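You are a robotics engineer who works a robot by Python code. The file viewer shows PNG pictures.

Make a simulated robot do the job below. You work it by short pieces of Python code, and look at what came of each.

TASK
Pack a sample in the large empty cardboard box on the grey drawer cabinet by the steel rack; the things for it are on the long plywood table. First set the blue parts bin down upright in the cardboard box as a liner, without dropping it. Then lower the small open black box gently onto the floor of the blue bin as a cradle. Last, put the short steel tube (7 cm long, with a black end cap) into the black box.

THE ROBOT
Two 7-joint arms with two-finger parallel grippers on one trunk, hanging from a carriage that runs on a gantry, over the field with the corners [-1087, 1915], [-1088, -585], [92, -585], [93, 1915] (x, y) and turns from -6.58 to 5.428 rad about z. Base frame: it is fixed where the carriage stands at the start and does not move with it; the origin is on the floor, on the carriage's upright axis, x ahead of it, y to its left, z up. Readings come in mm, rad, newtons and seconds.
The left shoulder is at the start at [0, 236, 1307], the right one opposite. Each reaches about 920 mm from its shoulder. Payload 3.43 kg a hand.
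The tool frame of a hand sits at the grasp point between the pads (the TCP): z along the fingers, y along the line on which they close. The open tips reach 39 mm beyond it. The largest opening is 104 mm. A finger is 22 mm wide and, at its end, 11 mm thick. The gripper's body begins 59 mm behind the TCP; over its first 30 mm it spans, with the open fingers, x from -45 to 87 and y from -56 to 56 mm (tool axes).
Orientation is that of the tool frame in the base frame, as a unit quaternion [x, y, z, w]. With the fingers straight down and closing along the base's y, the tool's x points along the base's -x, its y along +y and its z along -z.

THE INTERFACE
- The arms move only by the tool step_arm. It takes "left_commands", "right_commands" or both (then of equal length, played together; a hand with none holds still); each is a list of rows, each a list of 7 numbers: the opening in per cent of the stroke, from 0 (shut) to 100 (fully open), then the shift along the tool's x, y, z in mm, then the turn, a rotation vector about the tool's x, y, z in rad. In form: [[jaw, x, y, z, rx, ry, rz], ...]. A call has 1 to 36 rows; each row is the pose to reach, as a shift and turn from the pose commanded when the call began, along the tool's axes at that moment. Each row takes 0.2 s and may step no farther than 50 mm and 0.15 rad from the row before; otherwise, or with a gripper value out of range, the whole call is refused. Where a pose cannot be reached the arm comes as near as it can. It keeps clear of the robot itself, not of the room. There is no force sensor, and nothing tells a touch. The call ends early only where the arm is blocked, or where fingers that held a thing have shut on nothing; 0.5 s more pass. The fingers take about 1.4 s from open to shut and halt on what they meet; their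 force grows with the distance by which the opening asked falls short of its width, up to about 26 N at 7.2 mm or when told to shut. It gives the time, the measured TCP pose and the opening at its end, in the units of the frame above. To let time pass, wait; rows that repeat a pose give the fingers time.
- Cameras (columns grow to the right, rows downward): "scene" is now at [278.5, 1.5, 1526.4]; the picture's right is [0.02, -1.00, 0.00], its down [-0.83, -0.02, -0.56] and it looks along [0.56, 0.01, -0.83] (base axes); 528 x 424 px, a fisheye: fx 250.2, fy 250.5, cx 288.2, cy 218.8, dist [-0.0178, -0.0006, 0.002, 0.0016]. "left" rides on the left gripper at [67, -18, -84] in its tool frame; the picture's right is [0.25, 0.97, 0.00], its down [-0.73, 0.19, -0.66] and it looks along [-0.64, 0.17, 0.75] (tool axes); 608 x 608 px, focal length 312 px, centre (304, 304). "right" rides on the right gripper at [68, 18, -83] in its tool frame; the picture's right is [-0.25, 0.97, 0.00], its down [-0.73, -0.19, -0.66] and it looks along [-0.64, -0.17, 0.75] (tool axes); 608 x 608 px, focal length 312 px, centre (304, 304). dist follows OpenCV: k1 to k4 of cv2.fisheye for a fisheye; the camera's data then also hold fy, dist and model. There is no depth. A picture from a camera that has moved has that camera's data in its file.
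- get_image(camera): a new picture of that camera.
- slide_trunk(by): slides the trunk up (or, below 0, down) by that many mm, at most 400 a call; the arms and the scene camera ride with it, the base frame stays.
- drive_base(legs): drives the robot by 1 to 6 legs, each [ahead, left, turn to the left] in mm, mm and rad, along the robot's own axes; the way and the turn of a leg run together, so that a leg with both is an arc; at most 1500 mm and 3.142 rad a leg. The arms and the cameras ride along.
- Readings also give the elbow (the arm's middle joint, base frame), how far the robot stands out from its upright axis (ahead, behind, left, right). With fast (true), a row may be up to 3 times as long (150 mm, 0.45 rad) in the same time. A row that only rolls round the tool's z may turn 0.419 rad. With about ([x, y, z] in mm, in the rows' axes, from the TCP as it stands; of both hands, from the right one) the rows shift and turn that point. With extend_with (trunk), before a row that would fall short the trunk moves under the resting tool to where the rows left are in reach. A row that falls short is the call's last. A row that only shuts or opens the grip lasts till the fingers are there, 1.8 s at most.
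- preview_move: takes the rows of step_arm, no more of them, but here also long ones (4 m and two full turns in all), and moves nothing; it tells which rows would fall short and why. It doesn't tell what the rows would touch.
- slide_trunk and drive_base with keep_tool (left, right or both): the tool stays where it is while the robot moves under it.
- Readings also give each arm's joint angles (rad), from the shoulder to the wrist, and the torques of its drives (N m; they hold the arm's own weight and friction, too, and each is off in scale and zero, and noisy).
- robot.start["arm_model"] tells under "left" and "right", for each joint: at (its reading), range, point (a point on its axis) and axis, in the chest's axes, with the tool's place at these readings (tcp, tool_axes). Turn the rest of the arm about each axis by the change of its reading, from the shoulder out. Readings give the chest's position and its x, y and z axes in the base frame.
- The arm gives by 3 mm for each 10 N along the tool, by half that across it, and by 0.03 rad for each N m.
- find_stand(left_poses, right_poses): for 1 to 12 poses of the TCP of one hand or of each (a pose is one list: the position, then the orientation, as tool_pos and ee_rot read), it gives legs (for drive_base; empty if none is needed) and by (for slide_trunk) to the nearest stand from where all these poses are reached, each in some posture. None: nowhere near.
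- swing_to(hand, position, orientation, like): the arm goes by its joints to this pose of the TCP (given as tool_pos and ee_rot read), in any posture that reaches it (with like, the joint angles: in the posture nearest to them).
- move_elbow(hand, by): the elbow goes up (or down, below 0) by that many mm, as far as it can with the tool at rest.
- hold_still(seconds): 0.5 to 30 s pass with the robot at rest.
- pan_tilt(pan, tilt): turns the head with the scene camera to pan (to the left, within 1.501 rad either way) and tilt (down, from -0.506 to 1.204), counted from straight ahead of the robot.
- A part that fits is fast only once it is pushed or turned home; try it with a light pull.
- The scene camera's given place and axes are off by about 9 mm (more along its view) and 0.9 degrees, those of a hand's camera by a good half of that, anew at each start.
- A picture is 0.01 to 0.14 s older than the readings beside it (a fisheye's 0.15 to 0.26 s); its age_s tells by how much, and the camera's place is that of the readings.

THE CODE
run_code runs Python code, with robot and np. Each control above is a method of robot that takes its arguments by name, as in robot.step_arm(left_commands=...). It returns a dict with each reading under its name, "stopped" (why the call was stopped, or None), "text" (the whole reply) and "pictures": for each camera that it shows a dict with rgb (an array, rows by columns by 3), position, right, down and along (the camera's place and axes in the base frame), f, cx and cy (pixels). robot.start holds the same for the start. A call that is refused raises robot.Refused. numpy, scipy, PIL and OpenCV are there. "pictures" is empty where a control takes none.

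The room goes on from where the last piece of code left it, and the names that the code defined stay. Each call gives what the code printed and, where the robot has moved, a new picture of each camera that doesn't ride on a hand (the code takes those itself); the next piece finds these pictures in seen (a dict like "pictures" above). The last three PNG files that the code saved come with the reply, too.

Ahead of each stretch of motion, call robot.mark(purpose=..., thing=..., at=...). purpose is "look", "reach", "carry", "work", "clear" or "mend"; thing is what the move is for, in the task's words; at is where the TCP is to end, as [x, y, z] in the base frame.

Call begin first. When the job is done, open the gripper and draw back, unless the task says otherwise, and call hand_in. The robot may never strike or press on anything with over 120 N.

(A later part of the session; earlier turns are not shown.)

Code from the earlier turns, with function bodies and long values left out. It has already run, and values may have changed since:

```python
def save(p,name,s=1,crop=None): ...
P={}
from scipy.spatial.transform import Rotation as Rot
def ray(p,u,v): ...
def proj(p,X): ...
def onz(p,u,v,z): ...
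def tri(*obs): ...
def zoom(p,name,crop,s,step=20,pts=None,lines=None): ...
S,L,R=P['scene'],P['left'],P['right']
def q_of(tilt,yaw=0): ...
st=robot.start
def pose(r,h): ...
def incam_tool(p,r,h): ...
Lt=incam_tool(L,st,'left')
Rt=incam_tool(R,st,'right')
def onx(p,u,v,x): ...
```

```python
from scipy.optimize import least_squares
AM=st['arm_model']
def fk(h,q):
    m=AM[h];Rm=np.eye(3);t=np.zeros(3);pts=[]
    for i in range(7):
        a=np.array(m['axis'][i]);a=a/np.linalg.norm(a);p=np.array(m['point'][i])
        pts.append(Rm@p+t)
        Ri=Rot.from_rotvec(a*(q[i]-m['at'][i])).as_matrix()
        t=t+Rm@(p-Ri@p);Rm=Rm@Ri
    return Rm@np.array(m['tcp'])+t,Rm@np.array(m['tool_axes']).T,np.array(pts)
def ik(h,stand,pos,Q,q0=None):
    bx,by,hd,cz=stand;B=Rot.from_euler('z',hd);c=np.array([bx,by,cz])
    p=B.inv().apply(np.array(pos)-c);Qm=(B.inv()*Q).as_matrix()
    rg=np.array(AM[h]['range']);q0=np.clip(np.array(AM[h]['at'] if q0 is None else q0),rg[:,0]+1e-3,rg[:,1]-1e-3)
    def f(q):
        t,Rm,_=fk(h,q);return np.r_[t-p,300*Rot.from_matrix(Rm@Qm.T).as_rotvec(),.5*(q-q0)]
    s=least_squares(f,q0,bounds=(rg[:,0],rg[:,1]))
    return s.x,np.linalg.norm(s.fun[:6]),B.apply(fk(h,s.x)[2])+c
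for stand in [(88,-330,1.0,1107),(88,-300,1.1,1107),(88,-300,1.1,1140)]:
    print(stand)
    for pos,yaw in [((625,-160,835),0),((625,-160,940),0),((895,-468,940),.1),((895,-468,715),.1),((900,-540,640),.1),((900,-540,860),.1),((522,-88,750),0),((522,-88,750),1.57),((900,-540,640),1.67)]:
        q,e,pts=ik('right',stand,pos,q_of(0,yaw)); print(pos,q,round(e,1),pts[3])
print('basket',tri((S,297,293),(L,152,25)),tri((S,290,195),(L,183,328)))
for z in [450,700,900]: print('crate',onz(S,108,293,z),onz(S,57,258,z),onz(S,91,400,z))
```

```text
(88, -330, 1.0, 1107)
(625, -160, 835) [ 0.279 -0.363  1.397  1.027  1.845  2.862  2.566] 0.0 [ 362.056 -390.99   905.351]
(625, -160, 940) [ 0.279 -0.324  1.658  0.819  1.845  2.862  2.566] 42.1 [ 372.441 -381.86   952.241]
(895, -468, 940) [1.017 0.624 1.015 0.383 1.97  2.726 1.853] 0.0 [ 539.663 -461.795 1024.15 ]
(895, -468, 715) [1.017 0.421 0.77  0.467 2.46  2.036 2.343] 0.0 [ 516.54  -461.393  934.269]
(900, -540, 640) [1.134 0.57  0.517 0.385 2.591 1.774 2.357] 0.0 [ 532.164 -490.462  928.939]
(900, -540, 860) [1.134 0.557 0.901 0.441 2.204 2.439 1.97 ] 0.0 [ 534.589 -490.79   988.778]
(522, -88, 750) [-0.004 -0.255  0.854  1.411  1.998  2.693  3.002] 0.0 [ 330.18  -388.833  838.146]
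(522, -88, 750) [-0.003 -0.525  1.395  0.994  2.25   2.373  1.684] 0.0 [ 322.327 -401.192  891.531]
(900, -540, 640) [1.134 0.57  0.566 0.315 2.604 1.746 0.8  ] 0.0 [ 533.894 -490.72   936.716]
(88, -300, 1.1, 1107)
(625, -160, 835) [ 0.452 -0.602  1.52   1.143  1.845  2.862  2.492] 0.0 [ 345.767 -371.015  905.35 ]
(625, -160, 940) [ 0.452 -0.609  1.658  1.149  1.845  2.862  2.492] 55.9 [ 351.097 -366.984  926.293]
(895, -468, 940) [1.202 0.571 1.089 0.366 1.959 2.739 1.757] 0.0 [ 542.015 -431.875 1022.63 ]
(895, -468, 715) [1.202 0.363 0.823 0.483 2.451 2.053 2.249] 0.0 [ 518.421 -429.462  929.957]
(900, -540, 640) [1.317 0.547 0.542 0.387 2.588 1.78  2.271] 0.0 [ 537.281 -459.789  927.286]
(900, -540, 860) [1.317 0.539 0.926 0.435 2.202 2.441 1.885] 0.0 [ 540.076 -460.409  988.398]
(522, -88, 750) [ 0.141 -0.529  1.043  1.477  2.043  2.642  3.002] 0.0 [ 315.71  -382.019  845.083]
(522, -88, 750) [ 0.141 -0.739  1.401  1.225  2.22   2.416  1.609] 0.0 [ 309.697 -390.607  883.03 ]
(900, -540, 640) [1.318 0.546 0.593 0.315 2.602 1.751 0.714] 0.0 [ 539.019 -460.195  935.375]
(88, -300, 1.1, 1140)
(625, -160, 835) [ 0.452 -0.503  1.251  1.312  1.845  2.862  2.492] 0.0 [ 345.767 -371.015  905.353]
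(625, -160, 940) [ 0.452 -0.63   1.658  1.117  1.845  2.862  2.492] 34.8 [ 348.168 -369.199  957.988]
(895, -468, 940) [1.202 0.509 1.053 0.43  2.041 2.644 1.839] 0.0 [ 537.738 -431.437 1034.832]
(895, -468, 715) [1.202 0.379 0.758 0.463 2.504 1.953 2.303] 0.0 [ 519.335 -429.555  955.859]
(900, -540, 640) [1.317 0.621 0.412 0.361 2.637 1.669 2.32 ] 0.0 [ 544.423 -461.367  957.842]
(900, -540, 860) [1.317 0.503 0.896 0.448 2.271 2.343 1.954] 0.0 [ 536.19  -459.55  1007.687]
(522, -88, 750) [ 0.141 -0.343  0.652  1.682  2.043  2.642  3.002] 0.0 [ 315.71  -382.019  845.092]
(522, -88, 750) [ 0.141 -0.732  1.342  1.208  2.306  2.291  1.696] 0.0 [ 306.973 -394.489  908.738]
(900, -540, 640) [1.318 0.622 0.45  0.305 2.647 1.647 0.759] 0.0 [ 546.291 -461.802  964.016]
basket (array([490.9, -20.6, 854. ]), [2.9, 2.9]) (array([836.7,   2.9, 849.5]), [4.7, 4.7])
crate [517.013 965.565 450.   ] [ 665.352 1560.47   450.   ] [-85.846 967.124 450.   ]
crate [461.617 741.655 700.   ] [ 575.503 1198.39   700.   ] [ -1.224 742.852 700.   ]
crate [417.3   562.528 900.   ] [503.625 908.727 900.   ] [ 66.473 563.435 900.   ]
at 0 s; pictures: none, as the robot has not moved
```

```python
def leg_to(r,x,y,hd):
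    x0,y0,h0=r['robot x, y, heading'];th=hd-h0
    d=Rot.from_euler('z',-h0).apply([x-x0,y-y0,0])[:2]
    if abs(th)<1e-4: return [float(d[0]),float(d[1]),0.]
    V=np.array([[np.sin(th),-(1-np.cos(th))],[1-np.cos(th),np.sin(th)]])/th
    a=np.linalg.solve(V,d);return [float(a[0]),float(a[1]),float(th)]
V={}
for c,n in [('scene','S0'),('left','L0'),('right','R0')]:
    V[n]=dict(P[c]);V[n]['cam']=c;V[n]['r']=st
def snap(c,n):
    r=robot.get_image(camera=c);p=dict(r['pictures'][c]);p['cam']=c;p['r']=r if 'right_tool_pos' in r else cur;V[n]=p;return p
robot.mark(purpose='reach',thing='blue parts bin',at=[625,-160,835])
leg=leg_to(st,86,-320,1.0);print(leg)
cur=robot.drive_base(legs=[leg]);print(cur['text'])
save(snap('right','R1'),'r.png',1.5);save(snap('left','L1'),'l.png',1.5);snap('scene','S1');
```

```text
[-81.36618261096702, -336.74888854585396, 1.002]
time: 3.0
left_tool_pos: [278.6, 192.8, 1088.9]
left_ee_rot: [-0.481, 0.877, 0.001, 0.0]
left_width: 103.9
left_joint angles: [-0.23, 0.209, 1.194, 0.658, 1.847, 2.861, 2.077]
left_joint torques: [1.34, 20.24, 17.74, 4.08, -0.06, 0.08, 0.16]
left_elbow: [30.7, -51.0, 1159.4]
right_tool_pos: [563.3, -45.7, 1094.8]
right_ee_rot: [-0.481, 0.877, 0.0, 0.0]
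right_width: 104.2
right_joint angles: [0.042, -0.176, 1.625, 0.611, 1.847, 2.861, 1.806]
right_joint torques: [0.56, 13.14, 14.75, 11.46, -0.04, -0.1, -0.05]
right_elbow: [364.1, -334.0, 1167.1]
trunk travel left (down, up): [-321.0, 319.0]
robot x, y, heading: [83.4, -319.1, 1.004]
stands out: [597.0, 94.0, 321.0, 322.0]
chest position: [84.8, -318.1, 1307.2]
chest axes: [[0.5371, 0.8435, 0.0001], [-0.8435, 0.5371, 0.0004], [0.0003, -0.0003, 1.0]]
head pan, tilt: [0.019, 0.972]
at 3 s; pictures: scene, r.png, l.png
```

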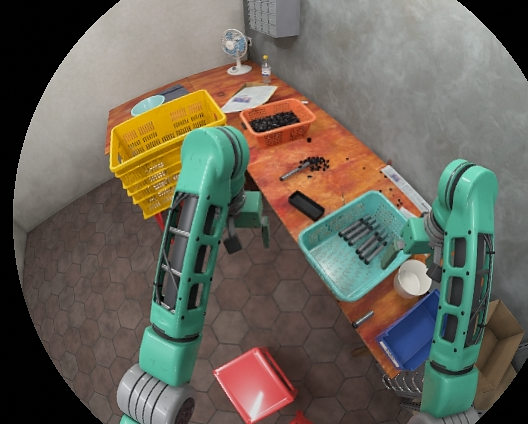

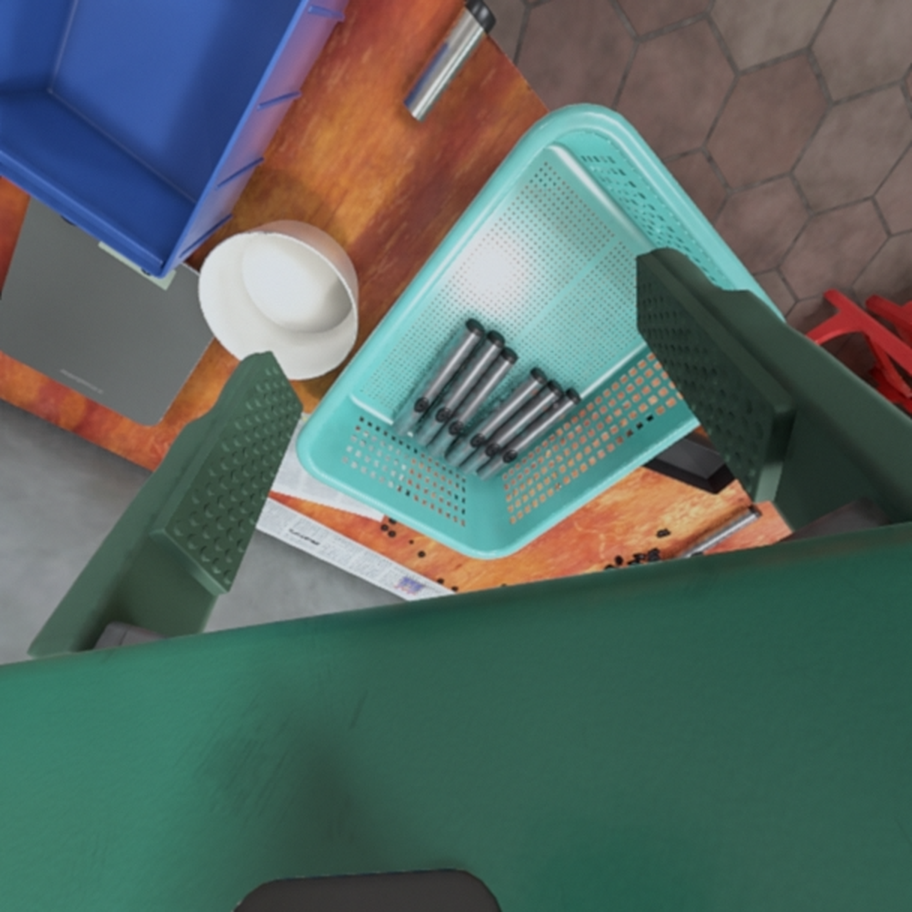

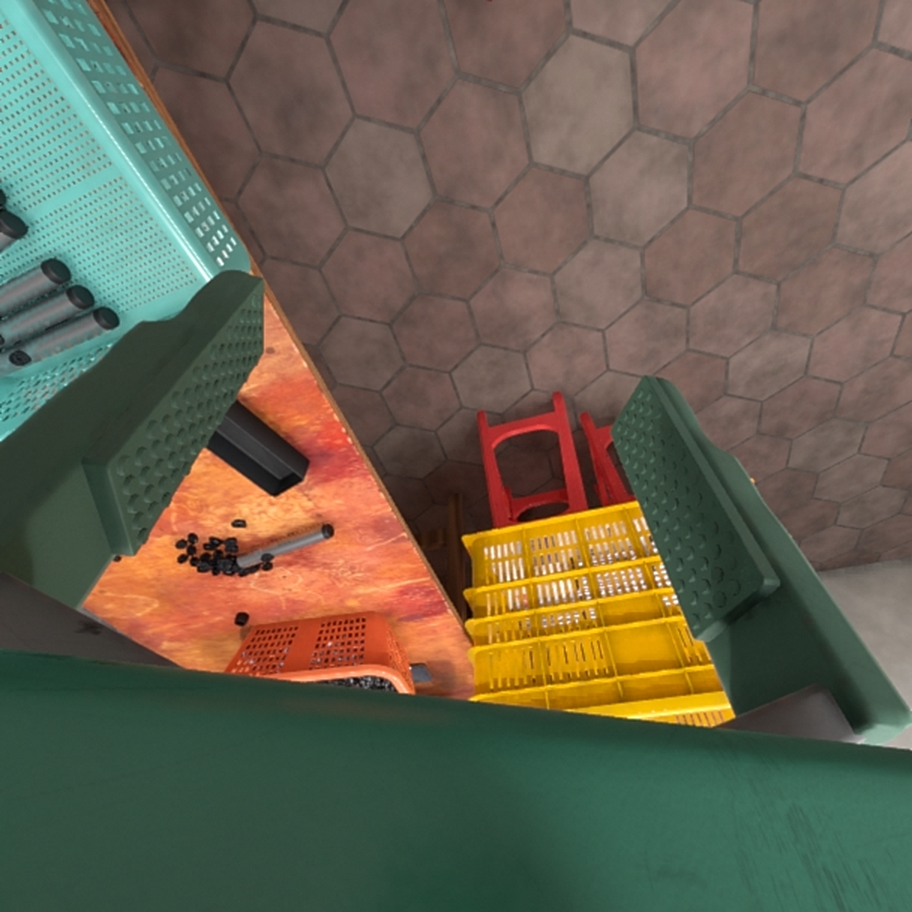

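```python
robot.mark(purpose='look',thing='large cardboard box',at=list(cur['right_tool_pos']))
cur=robot.pan_tilt(pan=-1.3,tilt=0.95)
p=snap('scene','S2');print(p['position'],p['along'])
zoom(p,'s.png',(130,100,450,340),4,10)
```

```text
[ 270.  -173.3 1528.2] [ 0.556 -0.17  -0.813]
at 5 s; pictures: scene, s.png
```

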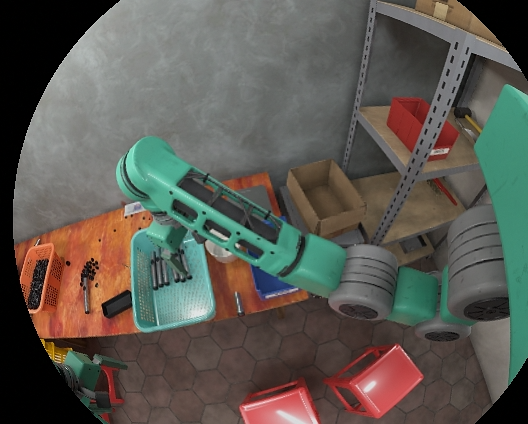

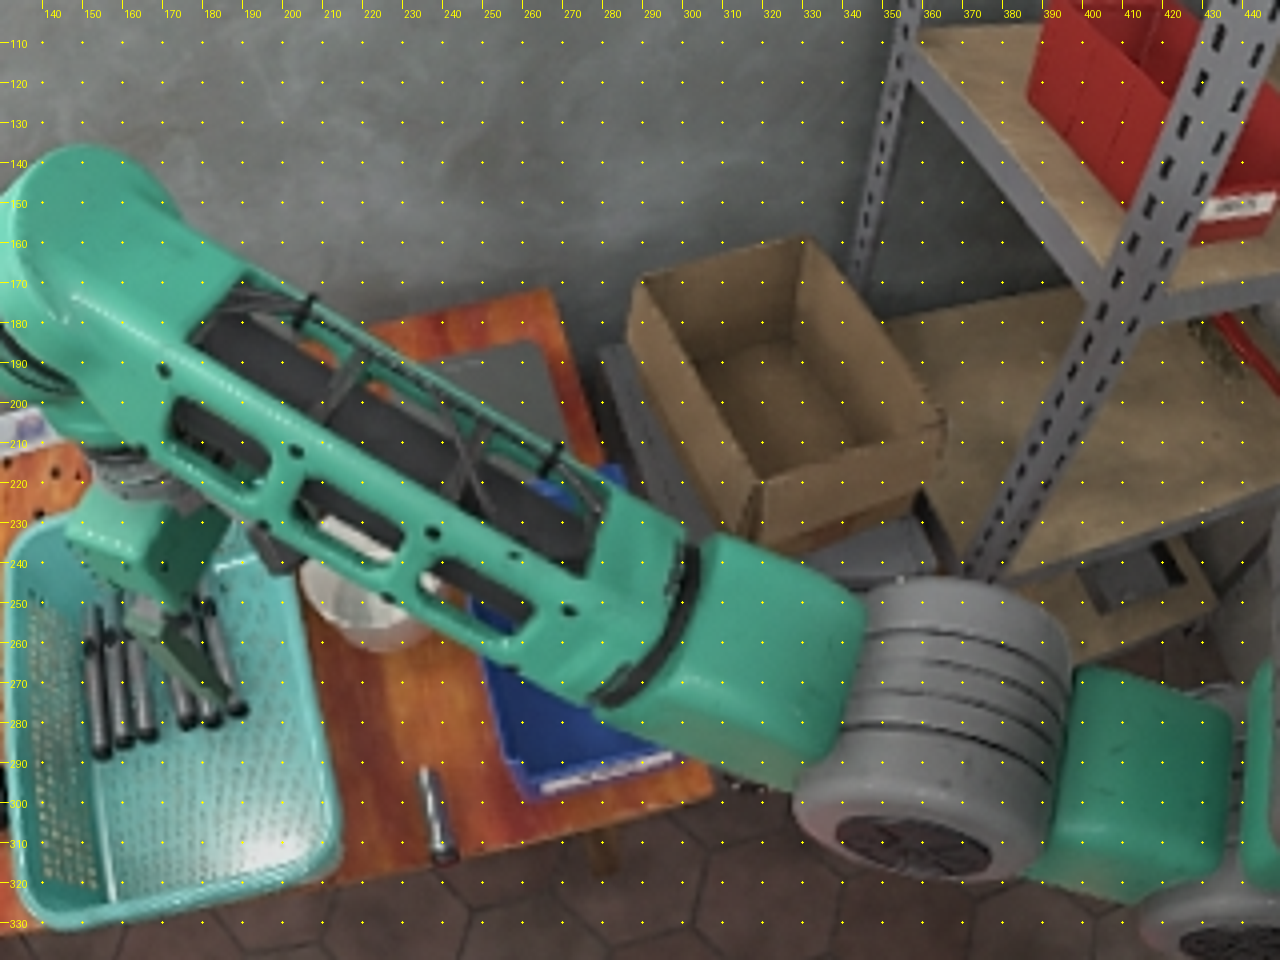

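```python
from scipy.spatial.transform import Slerp
def rows_for(way,h='right',v=35,w=0.12,blend=40,j0=None,ease=True):
    """way: list of (pos,Q,jaw); smooth rows relative to the present pose"""
    p0,Q0=pose(cur,h)
    if j0 is None: j0=JAW[h]
    ps=[p0]+[np.array(a[0],float) for a in way];Qs=[Q0]+[a[1] for a in way];js=[j0]+[a[2] for a in way]
    T=[0]
    for i in range(1,len(ps)):
        T.append(T[-1]+max(np.linalg.norm(ps[i]-ps[i-1])/v,(Qs[i-1].inv()*Qs[i]).magnitude()/w,0.3))
    T=np.array(T);sl=Slerp(T,Rot.concatenate(Qs));ps=np.array(ps)
    lin=lambda t:np.array([np.interp(t,T,ps[:,k]) for k in range(3)])
    n=int(np.ceil(T[-1]+(1.3 if ease else 0)));wt=np.ones(n)
    if ease and n>=4: wt[0]=.55;wt[-1]=.35;wt[-2]=.8
    ts=np.cumsum(wt)/wt.sum()*T[-1];ts[-1]=T[-1]
    rows=[]
    for t in ts:
        b=min(blend/v,t,T[-1]-t)
        p=np.mean([lin(s) for s in np.linspace(t-b,t+b,15)],0)
        rows.append([float(np.interp(t,T,js))]+[float(x) for x in Q0.inv().apply(p-p0)]+[float(x) for x in (Q0.inv()*sl(t)).as_rotvec()])
    return rows
JAW={'right':100,'left':100}
def brief(r,h='right'):
    t,Q=pose(r,h);e=(Q*Rot.from_quat([0,1,0,0]).inv()).as_euler('ZYX')
    print('t',r['time'],'stopped',r['stopped'],'pos',t,'ypr',e,'w',r[h+'_width'],'\n q',r[h+'_joint angles'],'\n tq',r[h+'_joint torques'],'chest',r['chest position'])
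def go(way,h='right',check=True,**k):
    global cur
    rows=rows_for(way,h,**k)
    cur=robot.step_arm(**{h+'_commands':rows});JAW[h]=way[-1][2];brief(cur,h)
def prev(way,h='right',**k):
    rows=rows_for(way,h,**k);r=robot.preview_move(**{h+'_commands':rows});print(len(rows),r['text']);return r
robot.mark(purpose='reach',thing='blue parts bin',at=[622,-160,945])
cur=robot.slide_trunk(by=-100);brief(cur)
snap('right','R2');snap('scene','S3')
r=prev([((622,-160,945),q_of(0,0),45)]);print(r.keys())
```

```text
t 6.7 stopped None pos [563.1 -45.  995.6] ypr [1.003 0.    0.   ] w 104.2 
 q [0.042, -0.178, 1.599, 0.641, 1.843, 2.864, 1.801] 
 tq [0.55, 13.68, 15.21, 10.88, -0.16, 0.1, -0.11] chest [85.6, -317.9, 1212.5]
10 every row is in reach
dict_keys(['stopped', 'text', 'every row is in reach', 'pictures'])
at 7 s; pictures: scene
```

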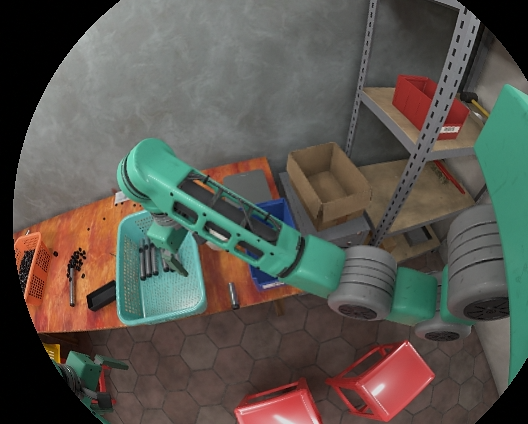

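```python
go([((622,-160,945),q_of(0,0),45)])
p=snap('right','R3');snap('scene','S4')
zoom(p,'r.png',(0,0,608,460),2.5)
```

```text
t 9.1 stopped None pos [ 623.  -161.5  944.7] ypr [0.002 0.002 0.004] w 46.9 
 q [0.305, -0.424, 1.454, 1.037, 1.834, 2.88, 2.527] 
 tq [1.11, 11.09, 14.2, 11.03, -0.05, -0.09, -0.15] chest [85.7, -317.9, 1212.5]
at 9 s; pictures: scene, r.png
```

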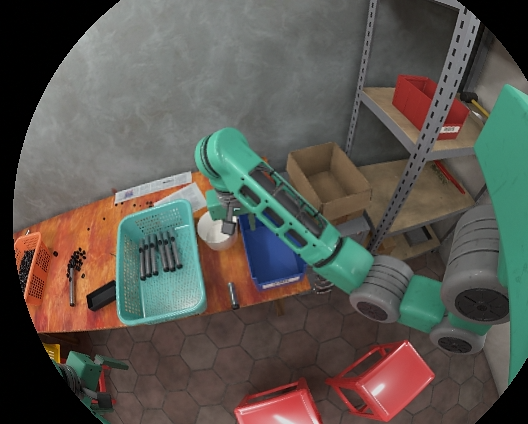

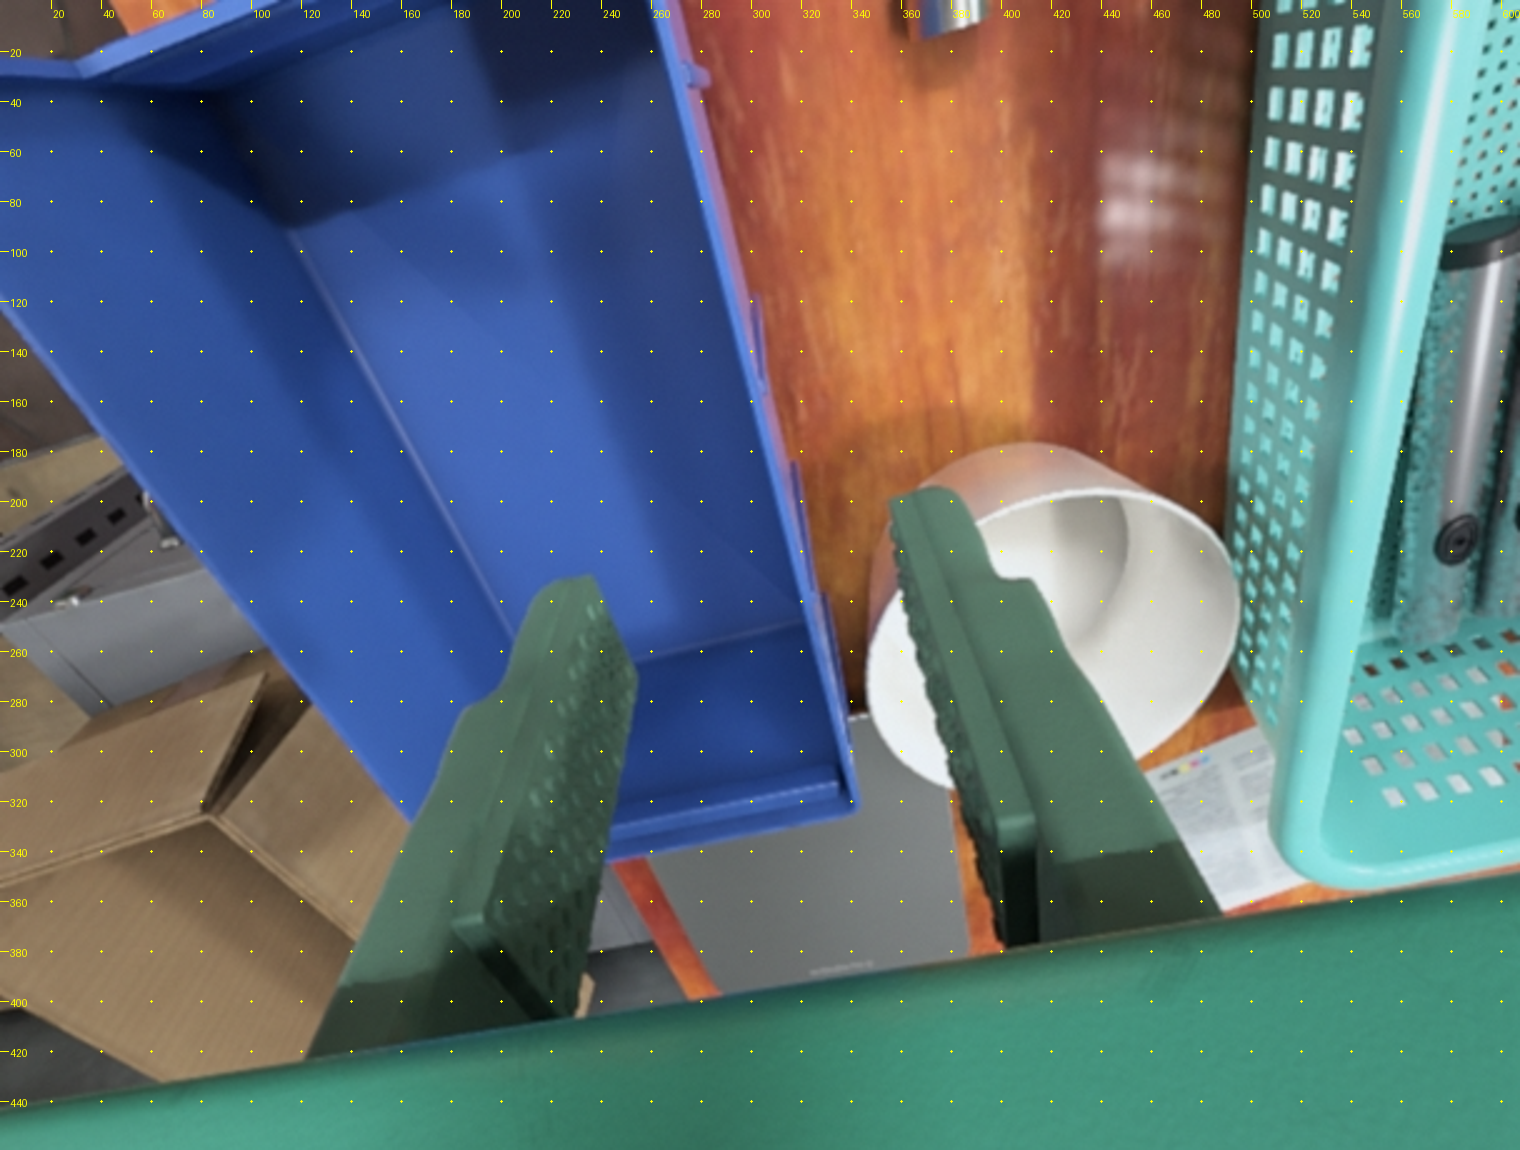

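```python
zoom(V['R1'],'a.png',(0,0,540,420),2.8)
zoom(V['R2'],'b.png',(0,0,540,420),2.8)
zoom(V['S4'],'c.png',(215,130,385,320),7,10)
```

```text
at 9 s; pictures: a.png, b.png, c.png
```

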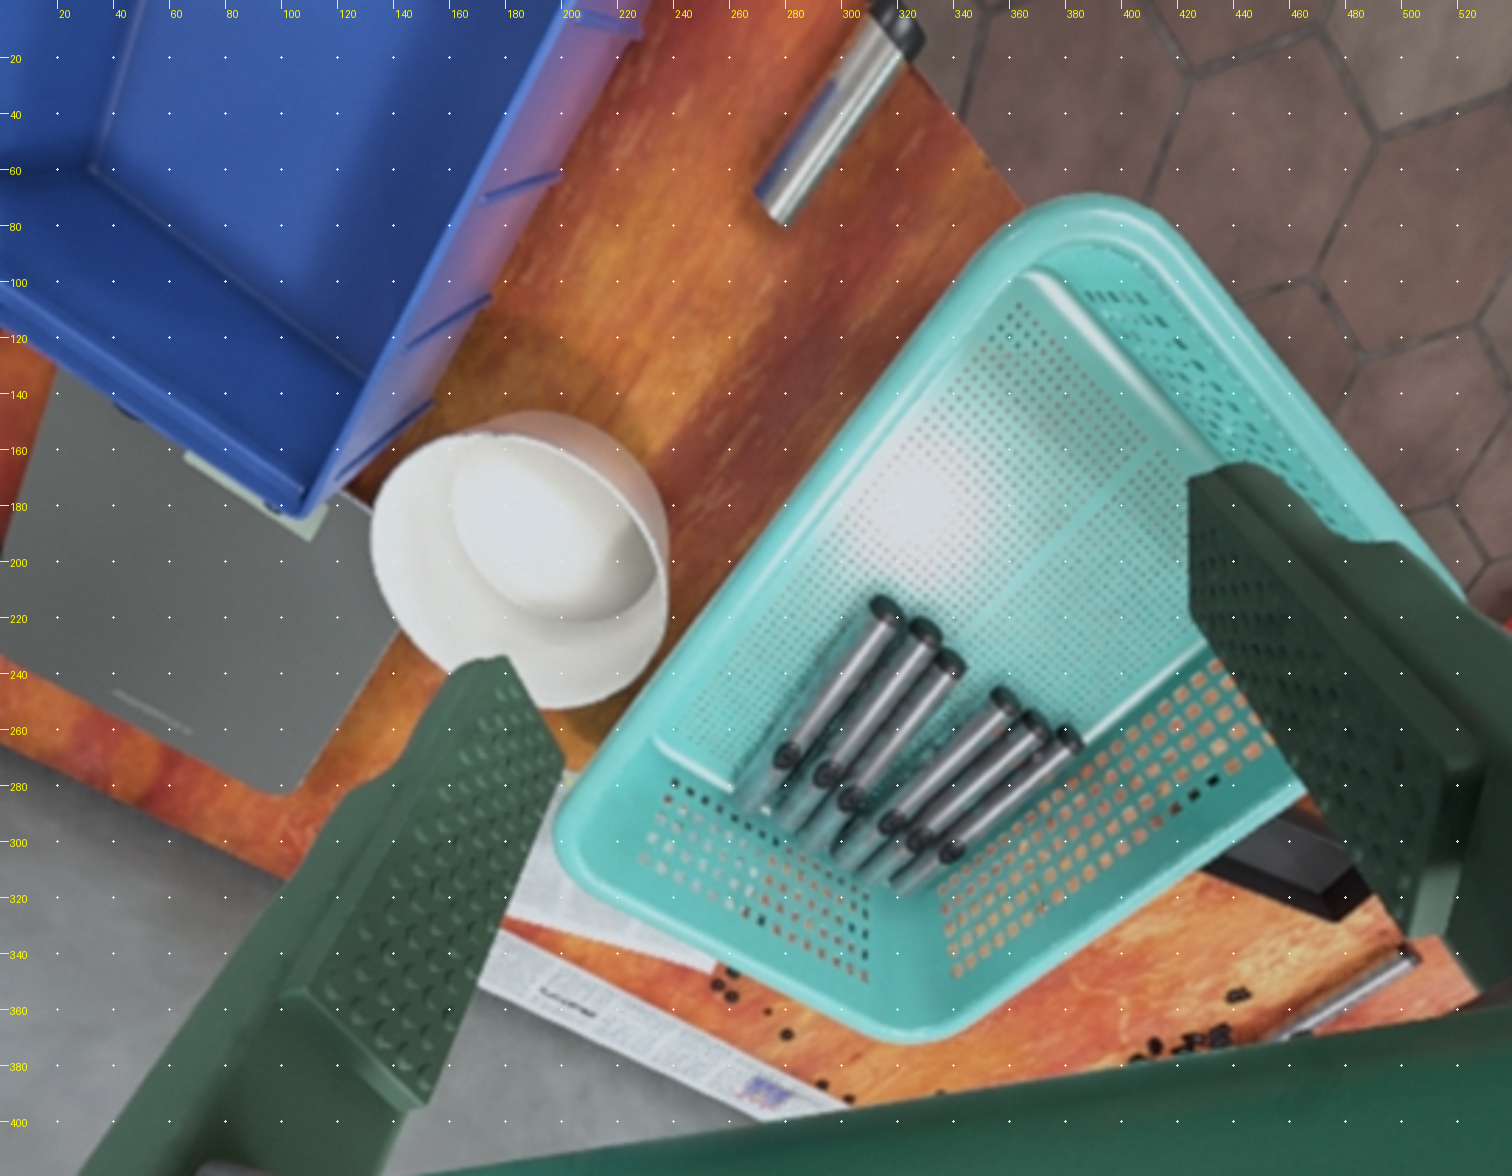

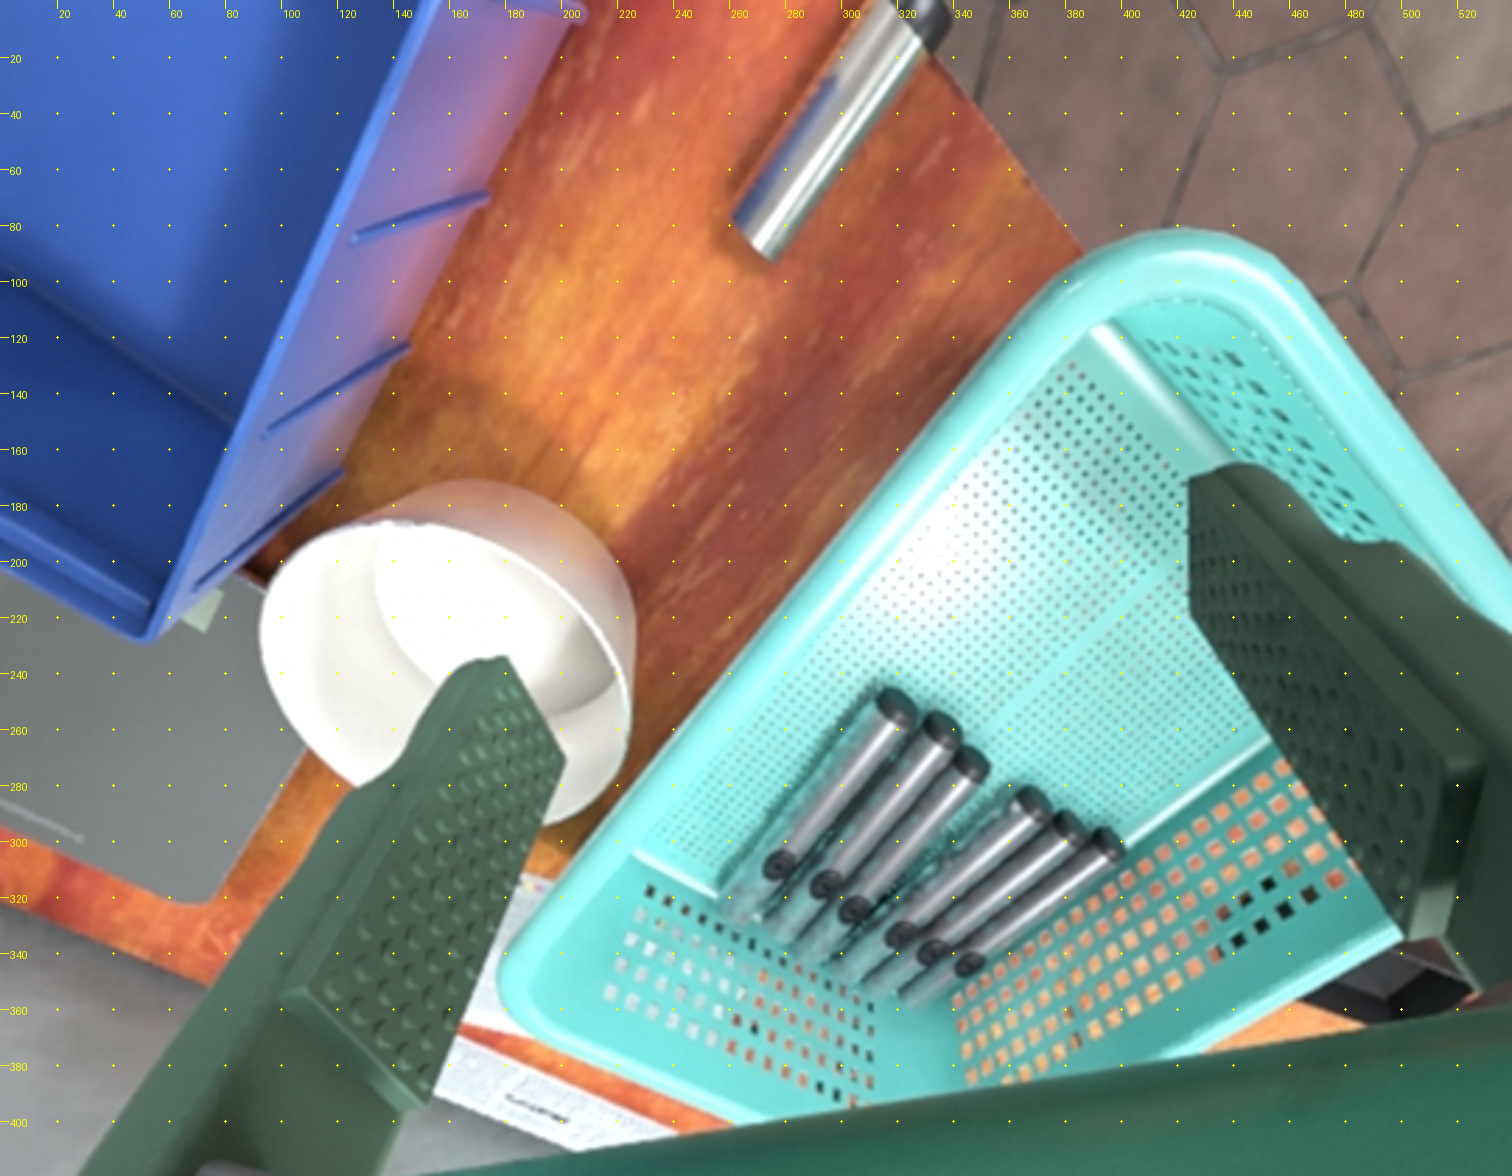

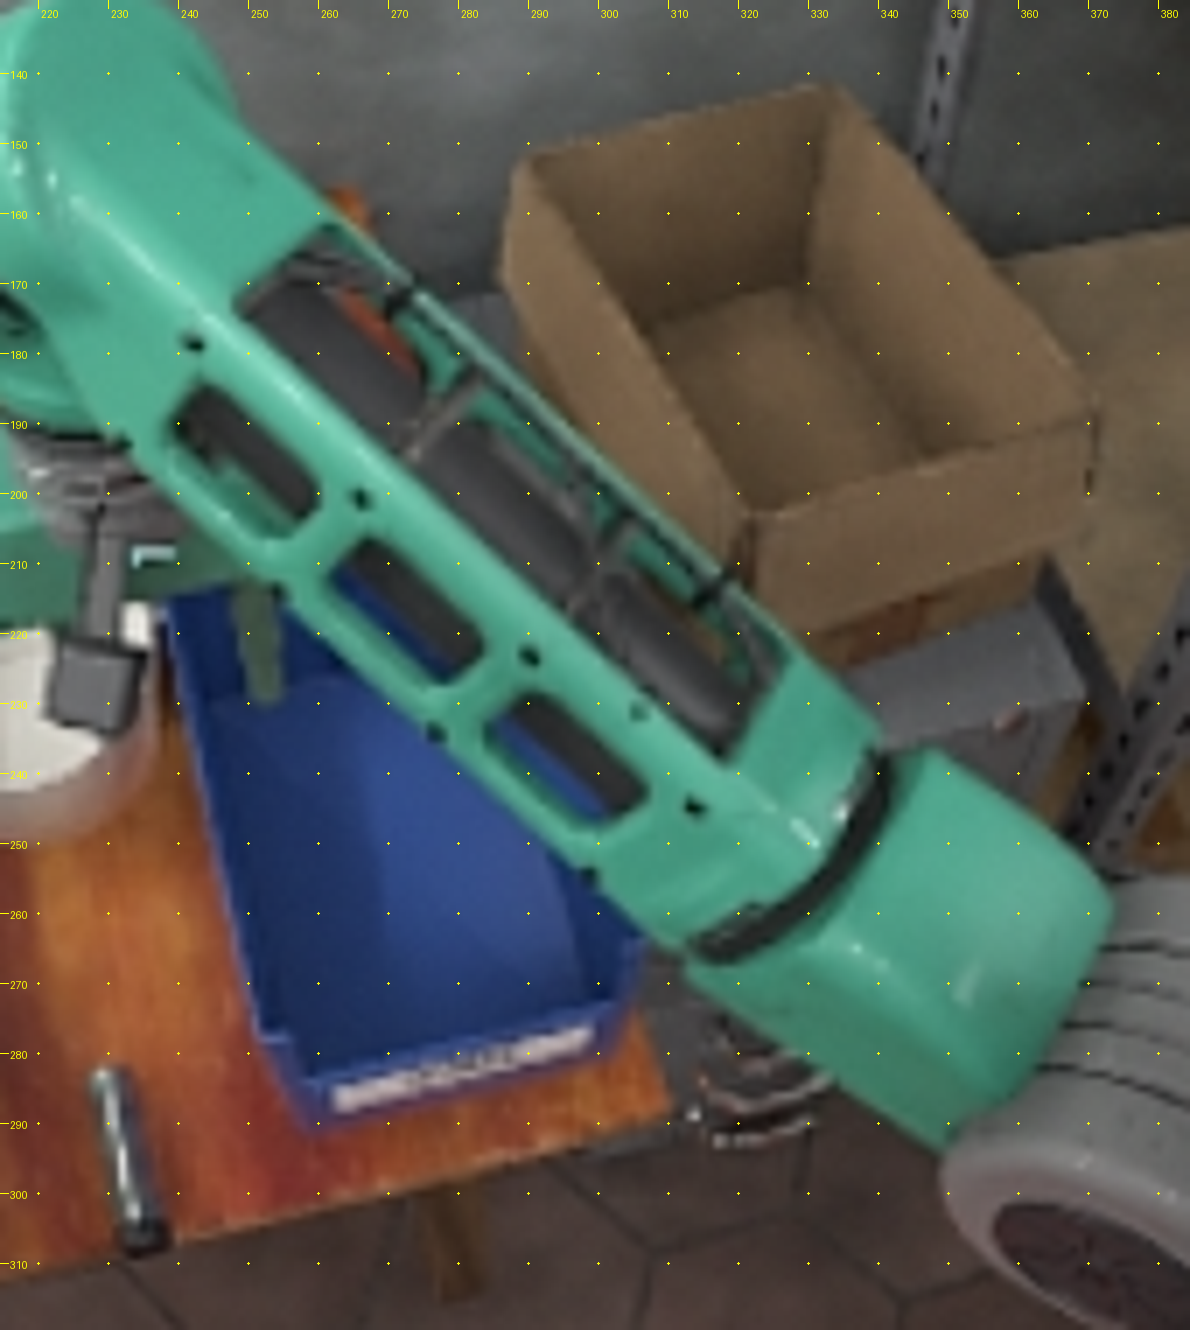

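```python
zoom(V['S1'],'a.png',(265,140,528,424),5,10)
zoom(V['L1'],'b.png',(0,150,300,450),4)
zoom(V['S3'],'c.png',(50,140,300,335),5,10)
```

```text
at 9 s; pictures: a.png, b.png, c.png
```

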